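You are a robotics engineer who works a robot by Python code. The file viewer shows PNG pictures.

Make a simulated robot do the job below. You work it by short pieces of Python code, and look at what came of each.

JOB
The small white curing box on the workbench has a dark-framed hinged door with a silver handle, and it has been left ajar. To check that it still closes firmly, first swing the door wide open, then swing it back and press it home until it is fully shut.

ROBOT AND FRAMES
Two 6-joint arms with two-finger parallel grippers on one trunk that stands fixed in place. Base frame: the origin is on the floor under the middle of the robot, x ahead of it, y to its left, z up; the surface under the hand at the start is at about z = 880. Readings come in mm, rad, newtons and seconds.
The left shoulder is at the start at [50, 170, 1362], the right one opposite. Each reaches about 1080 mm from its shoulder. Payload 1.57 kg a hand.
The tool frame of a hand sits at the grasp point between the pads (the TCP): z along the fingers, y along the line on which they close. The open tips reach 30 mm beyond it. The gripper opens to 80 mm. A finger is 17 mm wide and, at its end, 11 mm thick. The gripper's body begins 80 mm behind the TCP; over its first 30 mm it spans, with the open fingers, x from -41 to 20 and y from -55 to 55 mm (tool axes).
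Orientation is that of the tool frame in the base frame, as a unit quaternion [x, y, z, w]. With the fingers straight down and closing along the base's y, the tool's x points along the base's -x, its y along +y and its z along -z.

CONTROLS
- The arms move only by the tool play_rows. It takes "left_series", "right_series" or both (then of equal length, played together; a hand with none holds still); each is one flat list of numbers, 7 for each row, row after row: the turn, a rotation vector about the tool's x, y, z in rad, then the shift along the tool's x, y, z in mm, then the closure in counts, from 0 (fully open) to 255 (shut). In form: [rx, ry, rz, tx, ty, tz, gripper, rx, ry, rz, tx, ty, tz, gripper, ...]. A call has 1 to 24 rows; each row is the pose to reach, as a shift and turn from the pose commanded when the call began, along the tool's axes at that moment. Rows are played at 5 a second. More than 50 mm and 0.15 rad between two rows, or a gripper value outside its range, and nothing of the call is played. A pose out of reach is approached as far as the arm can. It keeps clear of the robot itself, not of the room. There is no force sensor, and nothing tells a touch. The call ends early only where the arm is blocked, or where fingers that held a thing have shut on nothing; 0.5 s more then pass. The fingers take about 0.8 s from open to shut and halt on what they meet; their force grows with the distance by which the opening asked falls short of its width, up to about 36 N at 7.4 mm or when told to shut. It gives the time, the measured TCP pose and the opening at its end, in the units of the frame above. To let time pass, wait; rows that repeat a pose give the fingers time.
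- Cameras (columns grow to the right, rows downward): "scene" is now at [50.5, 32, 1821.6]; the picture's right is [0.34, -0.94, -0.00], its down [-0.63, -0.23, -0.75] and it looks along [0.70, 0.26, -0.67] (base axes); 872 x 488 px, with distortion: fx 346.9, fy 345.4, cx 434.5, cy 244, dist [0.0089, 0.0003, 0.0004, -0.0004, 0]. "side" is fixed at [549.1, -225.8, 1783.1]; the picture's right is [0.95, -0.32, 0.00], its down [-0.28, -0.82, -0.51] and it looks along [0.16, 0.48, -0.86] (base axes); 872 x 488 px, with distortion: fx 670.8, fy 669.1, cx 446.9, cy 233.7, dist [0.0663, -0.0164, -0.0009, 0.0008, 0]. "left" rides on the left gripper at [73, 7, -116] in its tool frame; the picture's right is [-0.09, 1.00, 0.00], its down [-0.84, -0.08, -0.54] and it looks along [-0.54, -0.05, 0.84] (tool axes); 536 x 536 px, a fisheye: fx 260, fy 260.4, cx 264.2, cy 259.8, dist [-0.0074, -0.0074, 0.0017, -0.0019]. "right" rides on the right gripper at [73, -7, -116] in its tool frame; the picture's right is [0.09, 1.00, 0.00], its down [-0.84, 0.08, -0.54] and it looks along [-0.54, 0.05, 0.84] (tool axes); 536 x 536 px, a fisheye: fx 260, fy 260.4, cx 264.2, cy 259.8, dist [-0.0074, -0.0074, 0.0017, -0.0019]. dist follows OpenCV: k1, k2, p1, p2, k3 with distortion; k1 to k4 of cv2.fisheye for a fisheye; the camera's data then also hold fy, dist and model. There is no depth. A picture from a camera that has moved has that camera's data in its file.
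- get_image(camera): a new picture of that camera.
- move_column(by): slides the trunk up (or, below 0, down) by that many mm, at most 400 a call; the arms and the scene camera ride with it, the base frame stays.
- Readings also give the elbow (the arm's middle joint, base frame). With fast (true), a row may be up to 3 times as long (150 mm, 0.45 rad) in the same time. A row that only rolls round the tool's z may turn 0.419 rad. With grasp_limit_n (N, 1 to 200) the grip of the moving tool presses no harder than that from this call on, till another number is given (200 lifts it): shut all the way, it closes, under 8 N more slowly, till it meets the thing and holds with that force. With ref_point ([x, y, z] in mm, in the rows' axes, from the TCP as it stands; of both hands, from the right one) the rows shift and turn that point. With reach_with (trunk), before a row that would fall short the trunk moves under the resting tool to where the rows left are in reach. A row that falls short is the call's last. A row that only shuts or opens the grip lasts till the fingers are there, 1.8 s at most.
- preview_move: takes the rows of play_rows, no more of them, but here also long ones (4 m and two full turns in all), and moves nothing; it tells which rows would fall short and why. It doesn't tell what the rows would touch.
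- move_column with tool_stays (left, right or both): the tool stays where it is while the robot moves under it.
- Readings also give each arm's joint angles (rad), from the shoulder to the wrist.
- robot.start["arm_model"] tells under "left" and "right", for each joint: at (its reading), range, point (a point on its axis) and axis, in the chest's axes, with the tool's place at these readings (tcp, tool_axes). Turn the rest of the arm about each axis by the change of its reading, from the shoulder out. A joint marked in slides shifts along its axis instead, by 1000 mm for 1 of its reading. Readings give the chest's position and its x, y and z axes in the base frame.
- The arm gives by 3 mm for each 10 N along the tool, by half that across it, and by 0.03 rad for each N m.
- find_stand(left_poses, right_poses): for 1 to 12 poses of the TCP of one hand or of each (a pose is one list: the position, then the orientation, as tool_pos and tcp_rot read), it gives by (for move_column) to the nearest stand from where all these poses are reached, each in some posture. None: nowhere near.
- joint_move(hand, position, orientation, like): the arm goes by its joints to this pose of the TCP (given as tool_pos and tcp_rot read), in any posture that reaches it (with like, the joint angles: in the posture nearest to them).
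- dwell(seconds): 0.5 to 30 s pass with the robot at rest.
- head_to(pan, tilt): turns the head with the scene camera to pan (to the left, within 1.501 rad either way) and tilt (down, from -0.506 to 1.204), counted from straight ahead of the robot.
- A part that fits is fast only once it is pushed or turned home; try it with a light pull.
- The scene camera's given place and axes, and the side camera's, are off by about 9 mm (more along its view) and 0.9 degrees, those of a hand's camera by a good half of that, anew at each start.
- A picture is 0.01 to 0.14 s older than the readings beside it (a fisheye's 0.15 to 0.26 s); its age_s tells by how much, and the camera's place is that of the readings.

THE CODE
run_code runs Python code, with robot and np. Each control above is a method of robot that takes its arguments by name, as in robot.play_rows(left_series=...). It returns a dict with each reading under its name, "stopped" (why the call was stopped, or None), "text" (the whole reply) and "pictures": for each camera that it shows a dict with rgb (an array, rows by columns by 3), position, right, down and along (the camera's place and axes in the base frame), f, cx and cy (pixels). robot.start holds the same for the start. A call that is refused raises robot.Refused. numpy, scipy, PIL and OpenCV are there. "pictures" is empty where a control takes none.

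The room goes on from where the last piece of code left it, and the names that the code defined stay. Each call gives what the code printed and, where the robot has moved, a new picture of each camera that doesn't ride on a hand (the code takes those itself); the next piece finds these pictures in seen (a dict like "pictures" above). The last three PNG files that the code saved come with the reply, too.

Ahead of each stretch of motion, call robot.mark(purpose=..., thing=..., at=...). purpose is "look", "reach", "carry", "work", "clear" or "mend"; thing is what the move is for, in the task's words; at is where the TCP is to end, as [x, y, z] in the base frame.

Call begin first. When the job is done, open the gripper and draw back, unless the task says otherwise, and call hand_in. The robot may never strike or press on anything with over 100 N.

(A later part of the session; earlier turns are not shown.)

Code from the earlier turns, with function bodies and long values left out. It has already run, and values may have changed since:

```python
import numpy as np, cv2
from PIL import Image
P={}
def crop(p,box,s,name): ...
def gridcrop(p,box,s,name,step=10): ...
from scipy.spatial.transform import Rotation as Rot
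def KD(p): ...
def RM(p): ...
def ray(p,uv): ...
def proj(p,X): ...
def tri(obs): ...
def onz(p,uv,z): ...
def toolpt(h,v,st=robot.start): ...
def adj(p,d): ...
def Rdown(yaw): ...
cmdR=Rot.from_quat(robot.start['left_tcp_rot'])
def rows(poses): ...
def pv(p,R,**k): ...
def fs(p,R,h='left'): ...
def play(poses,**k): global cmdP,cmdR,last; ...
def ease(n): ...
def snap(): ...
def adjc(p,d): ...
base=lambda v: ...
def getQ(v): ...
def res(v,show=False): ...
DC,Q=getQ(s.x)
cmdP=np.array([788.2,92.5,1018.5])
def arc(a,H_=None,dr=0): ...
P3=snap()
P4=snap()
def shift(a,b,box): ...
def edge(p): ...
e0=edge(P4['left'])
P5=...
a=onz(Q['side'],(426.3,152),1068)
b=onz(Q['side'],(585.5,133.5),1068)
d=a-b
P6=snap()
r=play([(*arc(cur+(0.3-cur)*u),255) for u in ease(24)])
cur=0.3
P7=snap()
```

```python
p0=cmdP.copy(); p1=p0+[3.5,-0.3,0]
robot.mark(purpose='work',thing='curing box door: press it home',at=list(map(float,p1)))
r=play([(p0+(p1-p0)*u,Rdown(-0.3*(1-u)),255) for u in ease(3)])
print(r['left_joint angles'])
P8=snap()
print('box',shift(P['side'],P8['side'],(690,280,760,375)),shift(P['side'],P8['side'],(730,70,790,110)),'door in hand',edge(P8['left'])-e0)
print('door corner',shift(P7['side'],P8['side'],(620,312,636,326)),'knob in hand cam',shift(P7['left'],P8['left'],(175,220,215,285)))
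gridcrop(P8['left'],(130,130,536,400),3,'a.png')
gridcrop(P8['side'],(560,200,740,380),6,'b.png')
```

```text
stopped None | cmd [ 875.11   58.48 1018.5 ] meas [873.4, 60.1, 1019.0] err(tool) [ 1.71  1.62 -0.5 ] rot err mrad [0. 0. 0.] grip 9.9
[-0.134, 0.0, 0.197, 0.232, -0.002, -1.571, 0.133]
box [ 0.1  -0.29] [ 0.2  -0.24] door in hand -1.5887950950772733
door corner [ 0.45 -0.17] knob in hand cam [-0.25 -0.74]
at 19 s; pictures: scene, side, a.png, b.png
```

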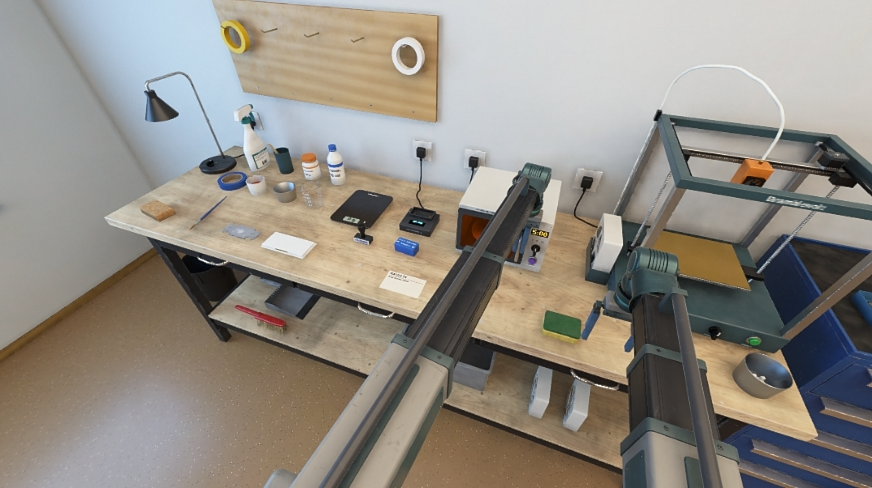

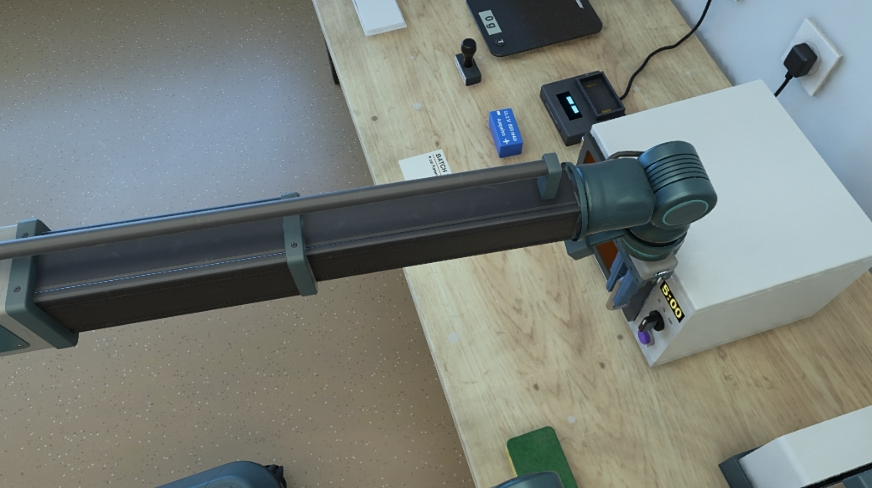

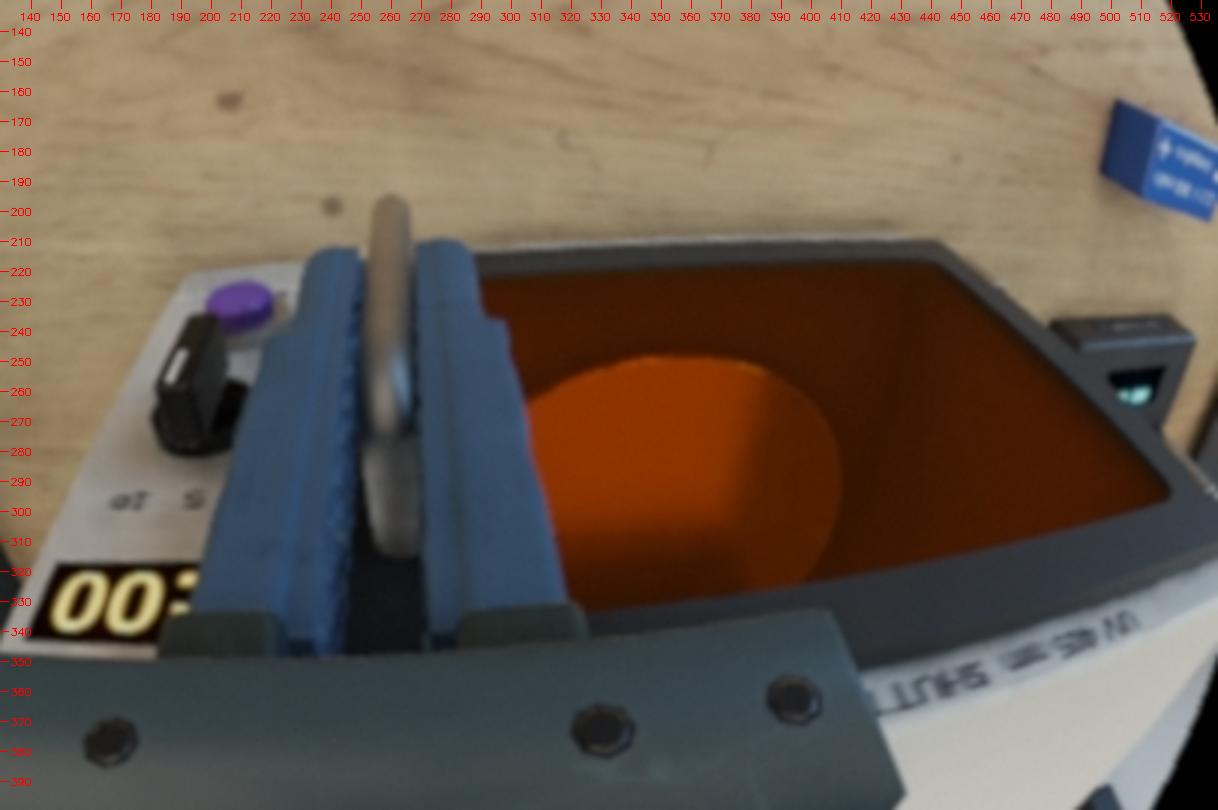

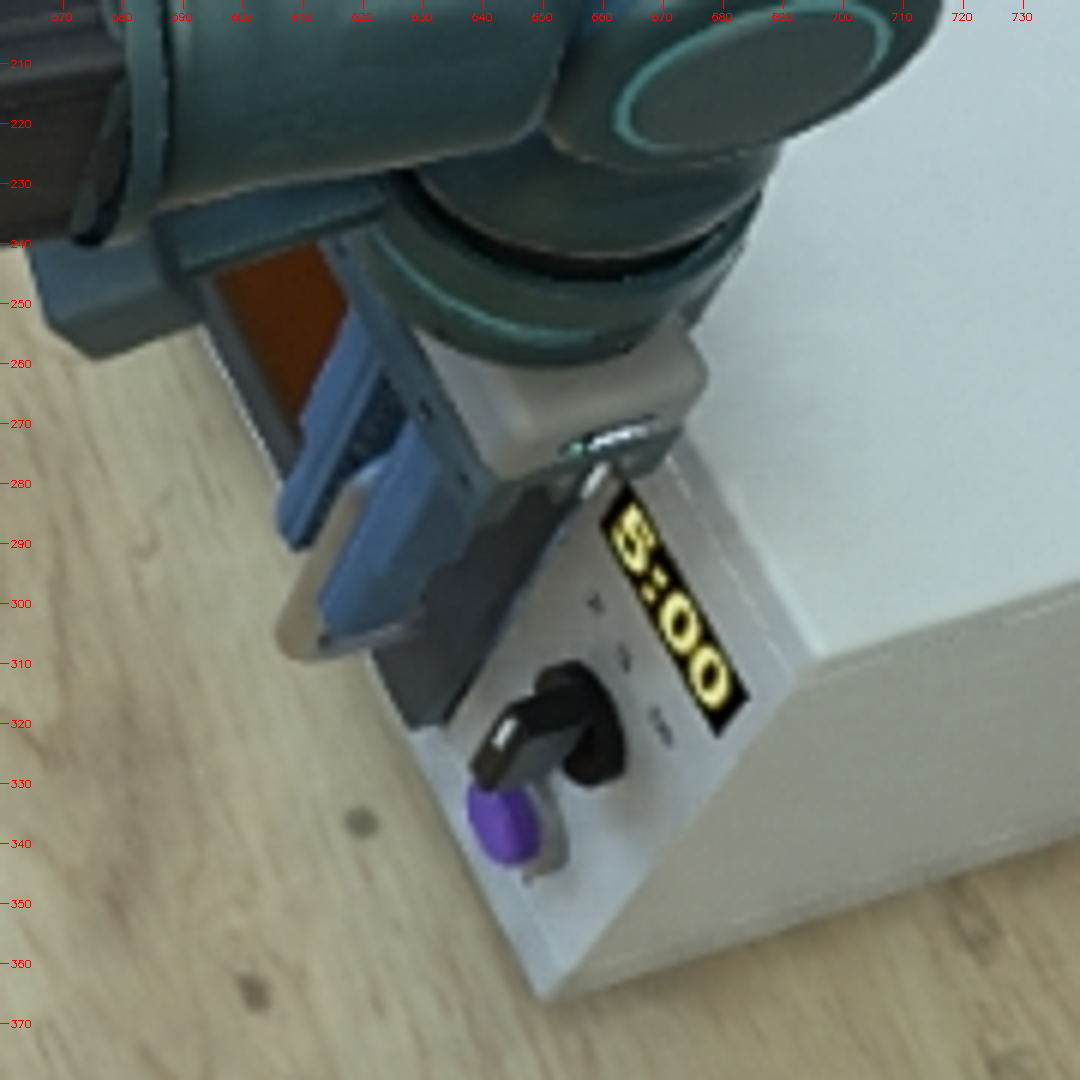

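```python
print('door corner outer/inner',onz(Q['side'],(628.5,321),908.9),onz(Q['side'],(633.7,319.7),908.9))
p1=cmdP+[-2,0.5,0]
robot.mark(purpose='clear',thing='silver handle of the curing box door',at=[float(p1[0]),float(p1[1]),1140.5])
r=play([(p1,Rdown(0),150)]*3)
P9=snap()
print('door corner',shift(P8['side'],P9['side'],(622,316,636,326)))
gridcrop(P9['left'],(130,130,536,400),3,'a.png')
gridcrop(P9['side'],(560,200,740,380),6,'b.png')
```

```text
door corner outer/inner [900.95  43.05 908.9 ] [908.61  42.55 908.9 ]
stopped None | cmd [ 873.11   58.98 1018.5 ] meas [873.2, 58.8, 1017.9] err(tool) [-0.09 -0.18  0.6 ] rot err mrad [0. 2. 0.] grip 33.1
door corner [0.17 0.04]
at 20 s; pictures: scene, side, a.png, b.png
```

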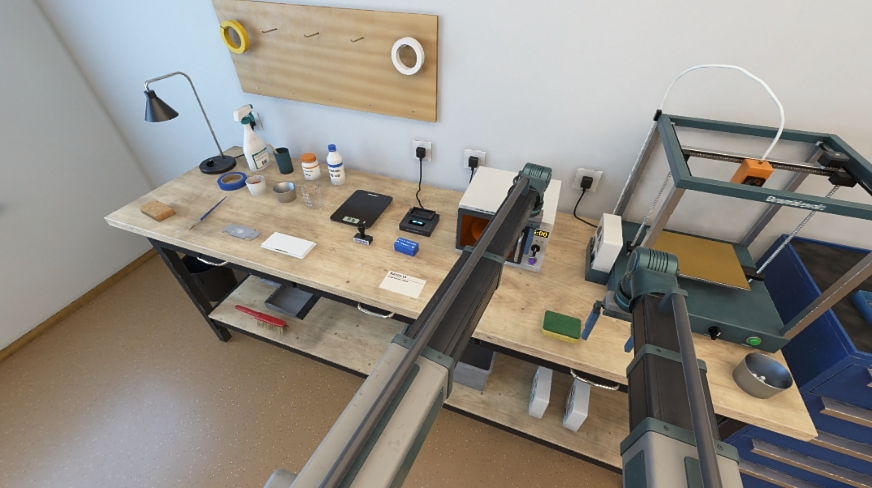

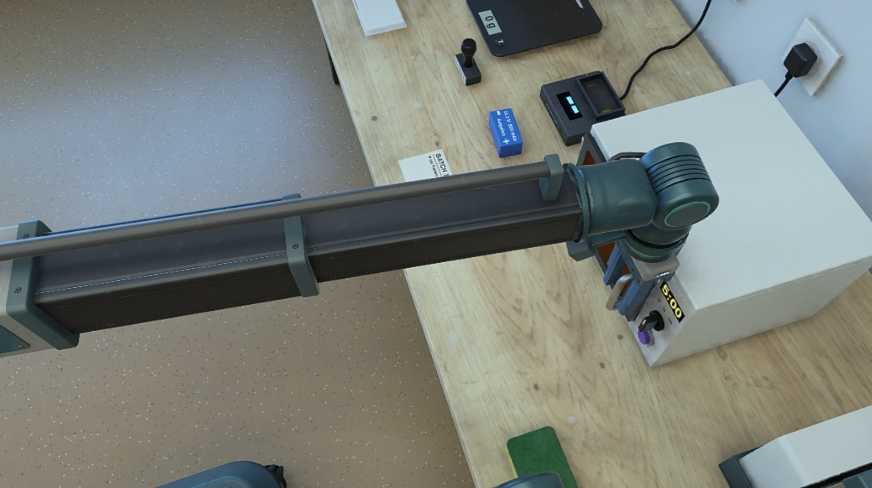

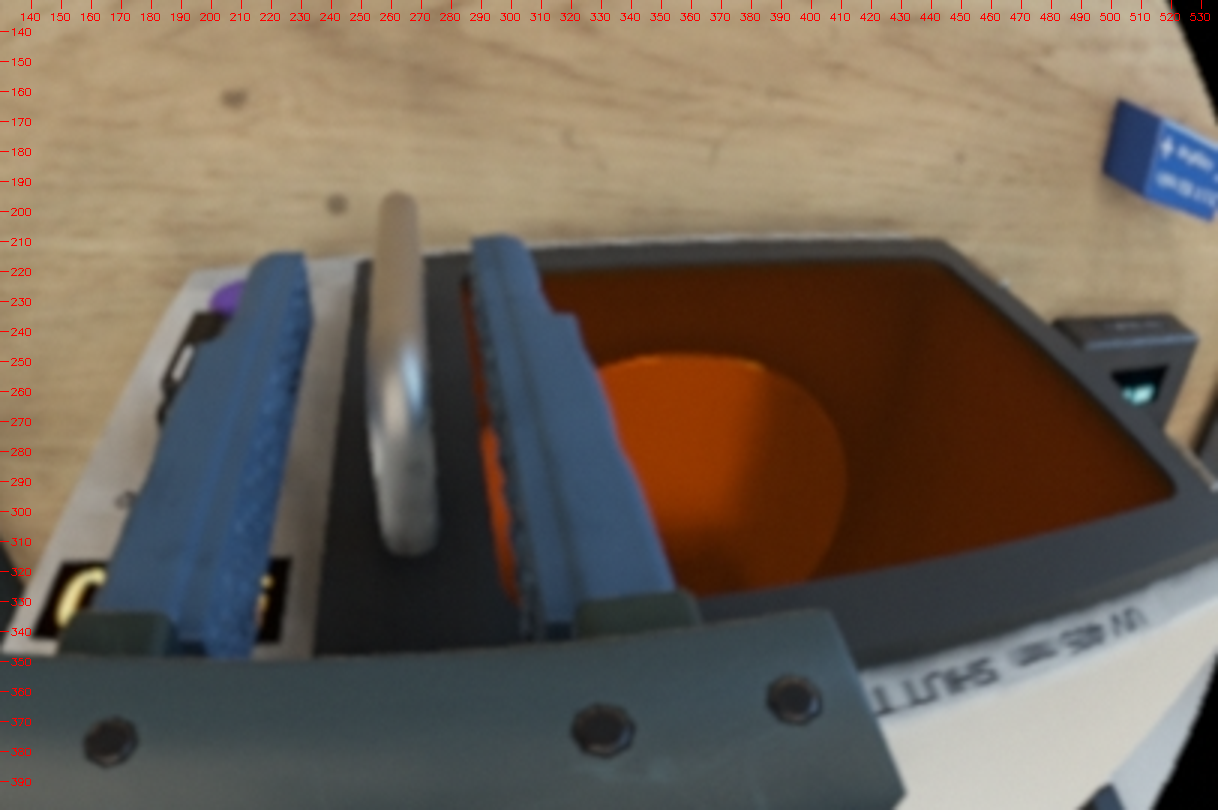

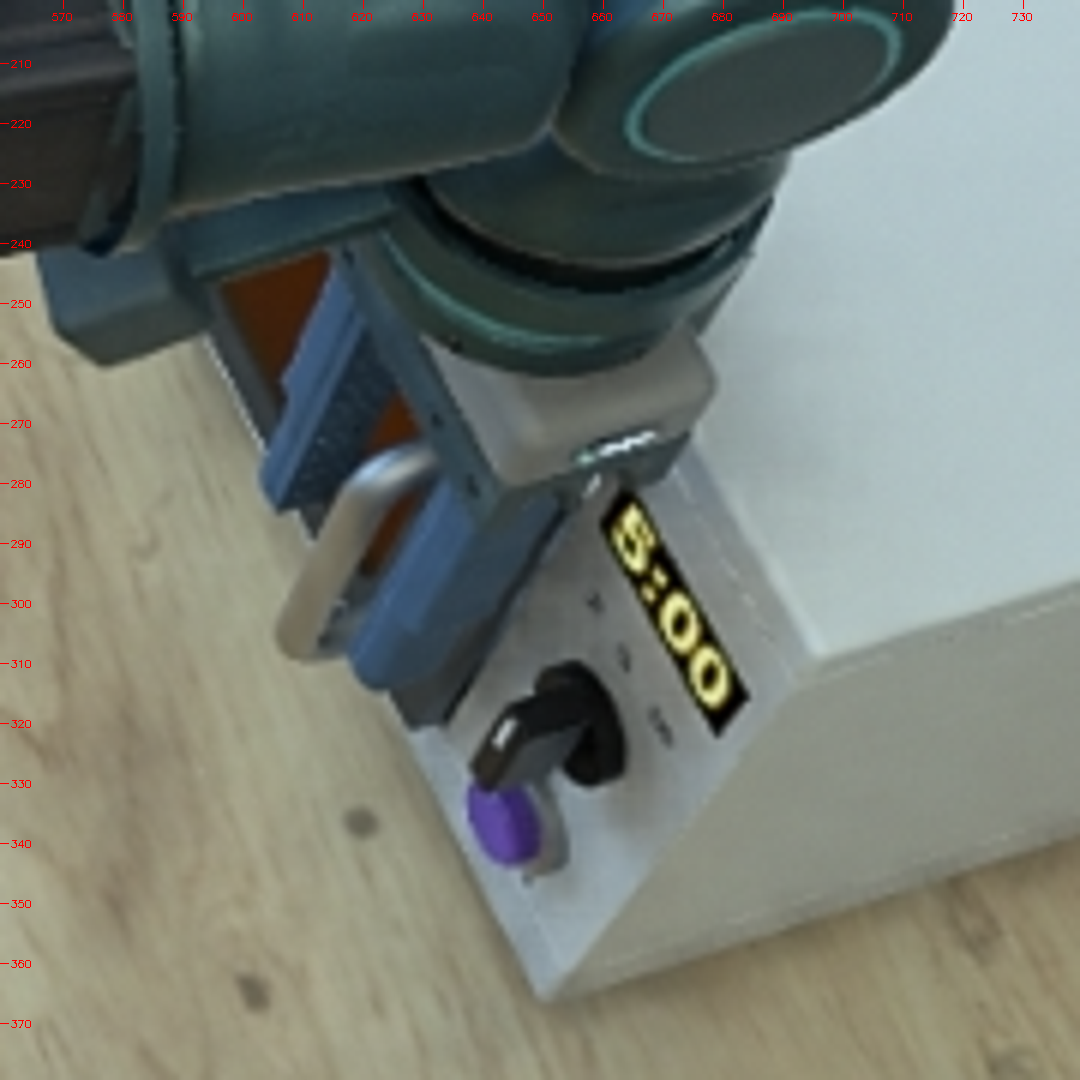

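```python
p0=cmdP.copy(); p1=np.array([690,p0[1]+3,p0[2]])
robot.mark(purpose='clear',thing='curing box door',at=list(map(float,p1)))
r=play([(p0+(p1-p0)*u,Rdown(0),g) for u,g in zip(ease(8),[150,150,150,100,50,0,0,0])])
P10=snap()
print('door corner',shift(P8['side'],P10['side'],(622,316,636,326)),'box',shift(P['side'],P10['side'],(690,280,760,375)))
gridcrop(P10['side'],(520,100,740,380),4,'b.png')
gridcrop(P10['left'],(130,130,536,400),3,'a.png')
```

```text
stopped None | cmd [ 690.     61.98 1018.5 ] meas [707.0, 61.1, 1019.2] err(tool) [-17.    -0.88  -0.7 ] rot err mrad [-2. -2.  2.] grip 79.7
door corner [0.09 0.05] box [-0.19 -0.32]
at 22 s; pictures: scene, side, b.png, a.png
```

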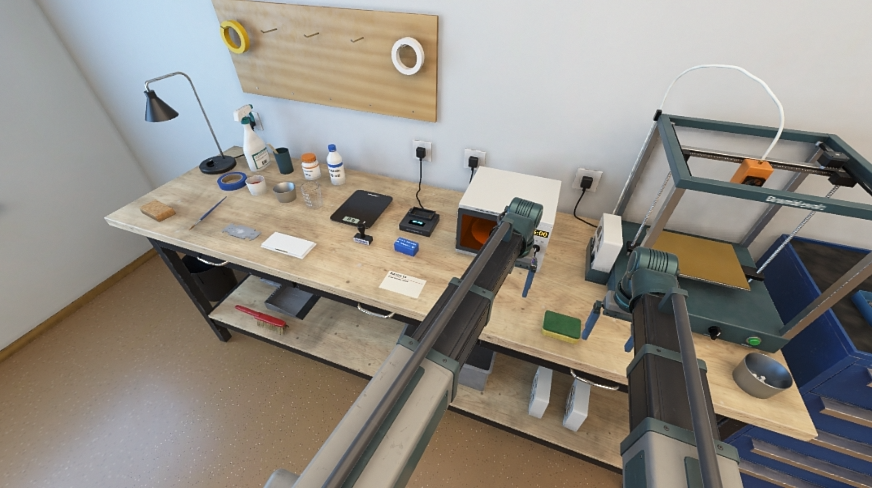

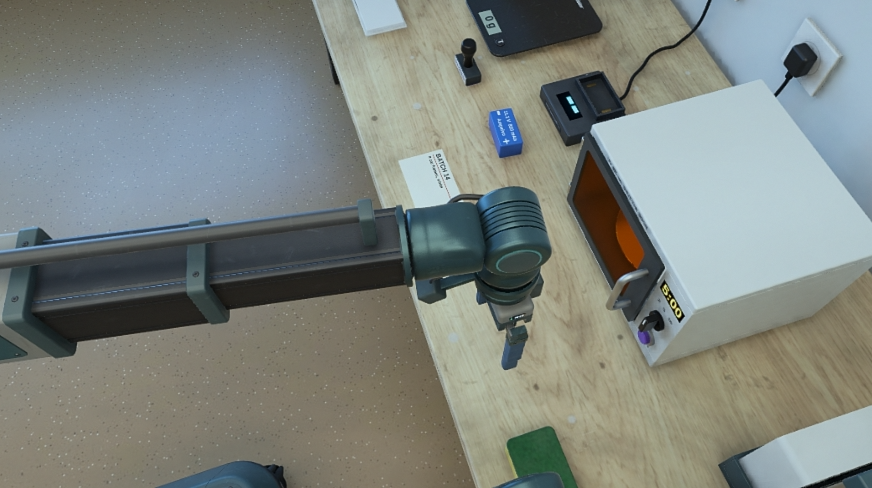

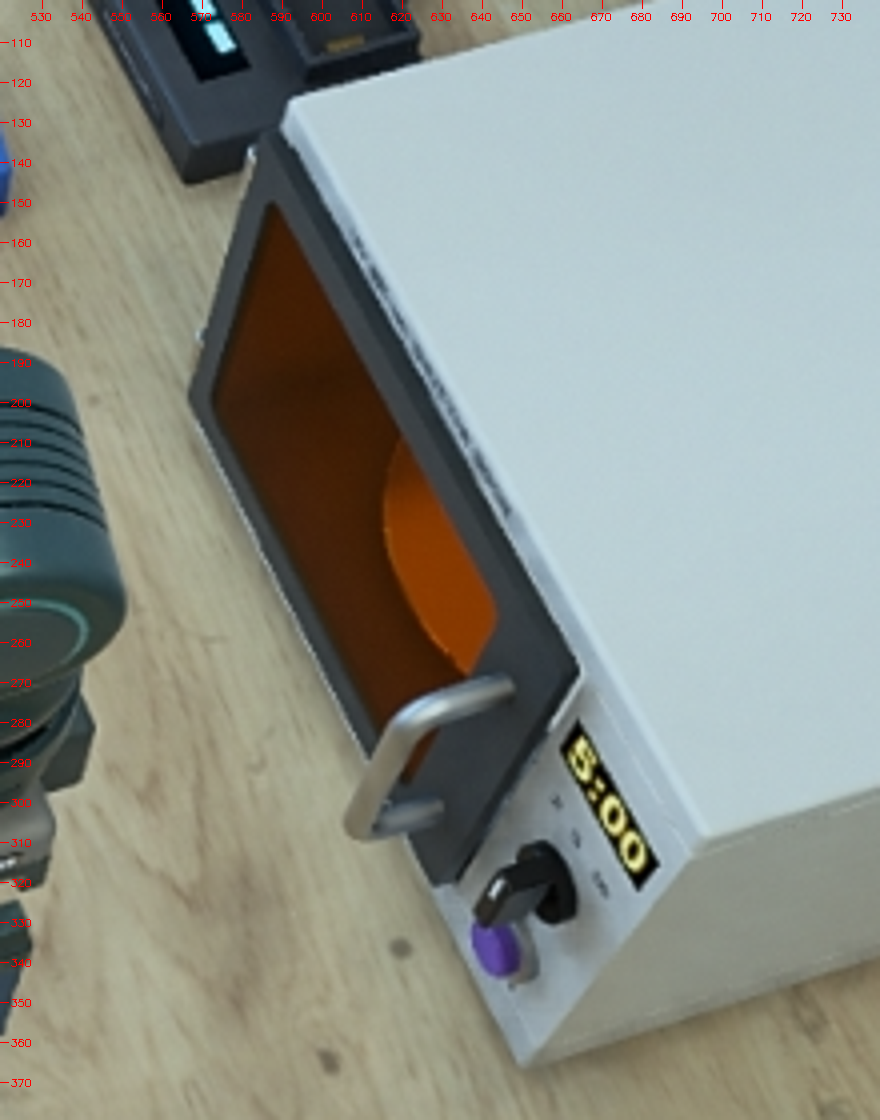

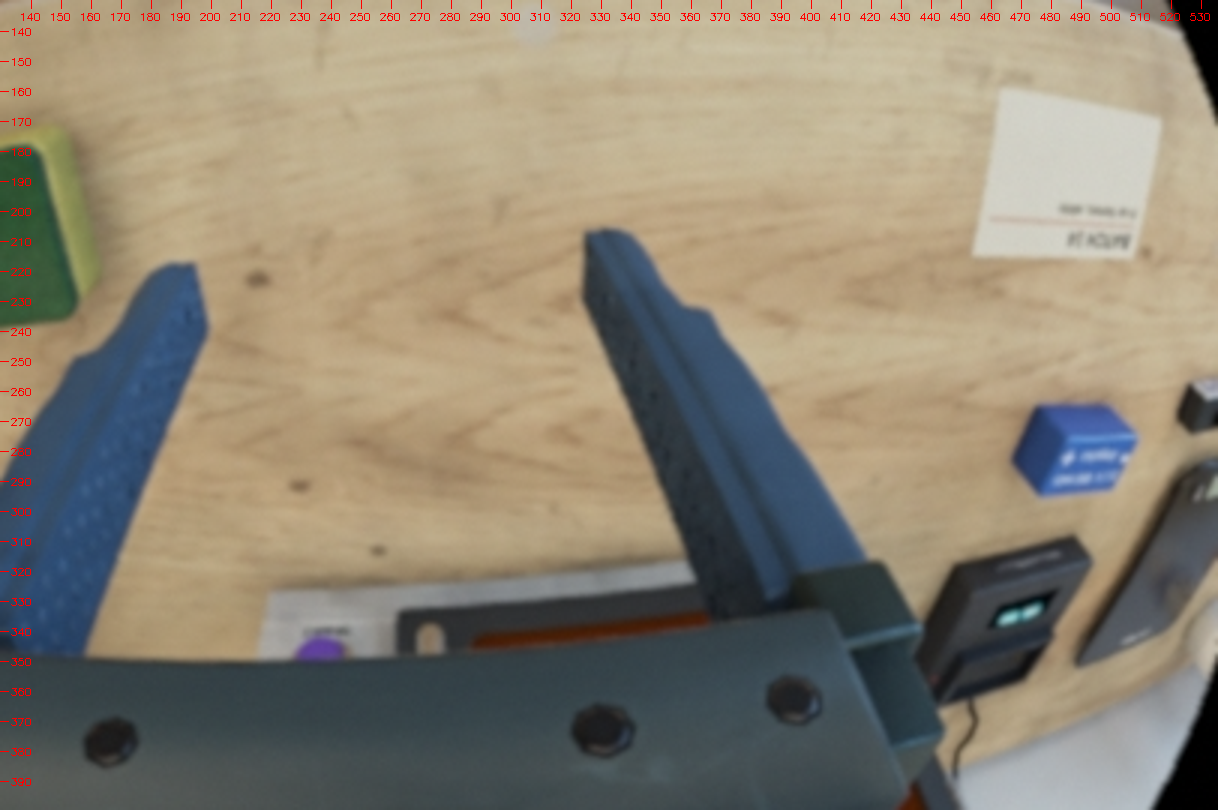

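```python
print(last['text'])
P11=snap()
print('door corner',shift(P8['side'],P11['side'],(622,316,636,326)))
print(P10['left']['position'],P11['left']['position'])
a=onz(Q['side'],(664,266.5),1068);b=onz(Q['side'],(589,131),1068); d=a-b
print(a,b,'door angle',np.degrees(np.arctan2(-d[0],-d[1])))
Image.fromarray(P11['side']['rgb']).save('a.png')
```

```text
time: 22.0
left_tool_pos: [707.0, 61.1, 1019.2]
left_tcp_rot: [0.001, 1.0, 0.001, 0.001]
left_grip_width: 79.7
left_joint angles: [-0.166, 0.0, 0.115, 0.148, -0.002, -1.567, 0.166]
left_elbow: [608.4, 77.1, 1239.3]
left hand out of reach, approached as far as the arm can: row 7 (row 7: the arm can't take that pose from this posture; short by 10.0 mm and 0.0 rad)
right_tool_pos: [630.3, -182.0, 1019.3]
right_tcp_rot: [-0.001, 1.0, 0.001, -0.001]
right_grip_width: 80.0
right_joint angles: [0.021, 0.0, 0.089, 0.089, 0.0, -1.571, -0.021]
right_elbow: [528.3, -183.3, 1239.5]
left joints allow a turn about the tool's z of: [3.142, -2.793]
trunk travel left (down, up): [-745.0, 225.0]
chest position: [1.8, 1.0, 1239.9]
chest axes: [[1.0, 0.0, -0.0015], [0.0, 1.0, 0.0002], [0.0015, -0.0002, 1.0]]
head pan, tilt: [0.351, 0.728]
door corner [0.1  0.05]
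[ 634.9   67.3 1132.9] [ 634.9   67.3 1132.9]
[ 907.21   44.04 1068.  ] [ 909.34  259.54 1068.  ] door angle 0.5647604181004472
at 22 s; pictures: a.png
```

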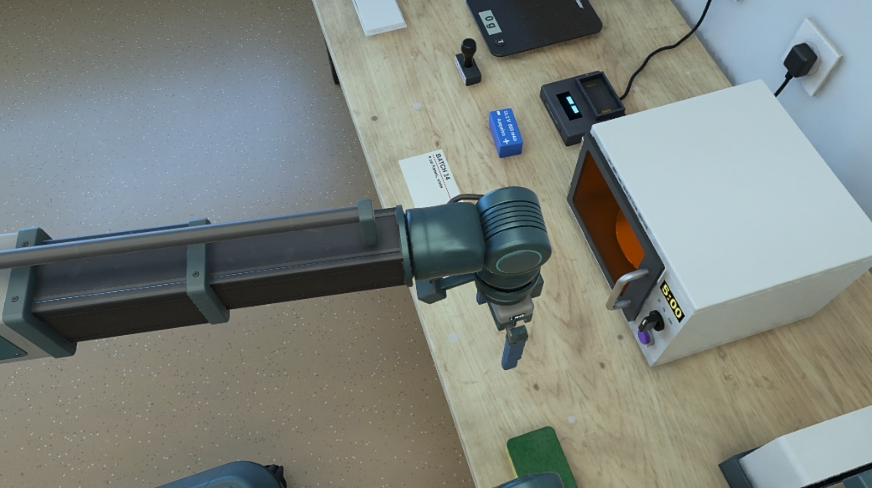

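Request:
hand_in()

```text
Handed in.
```

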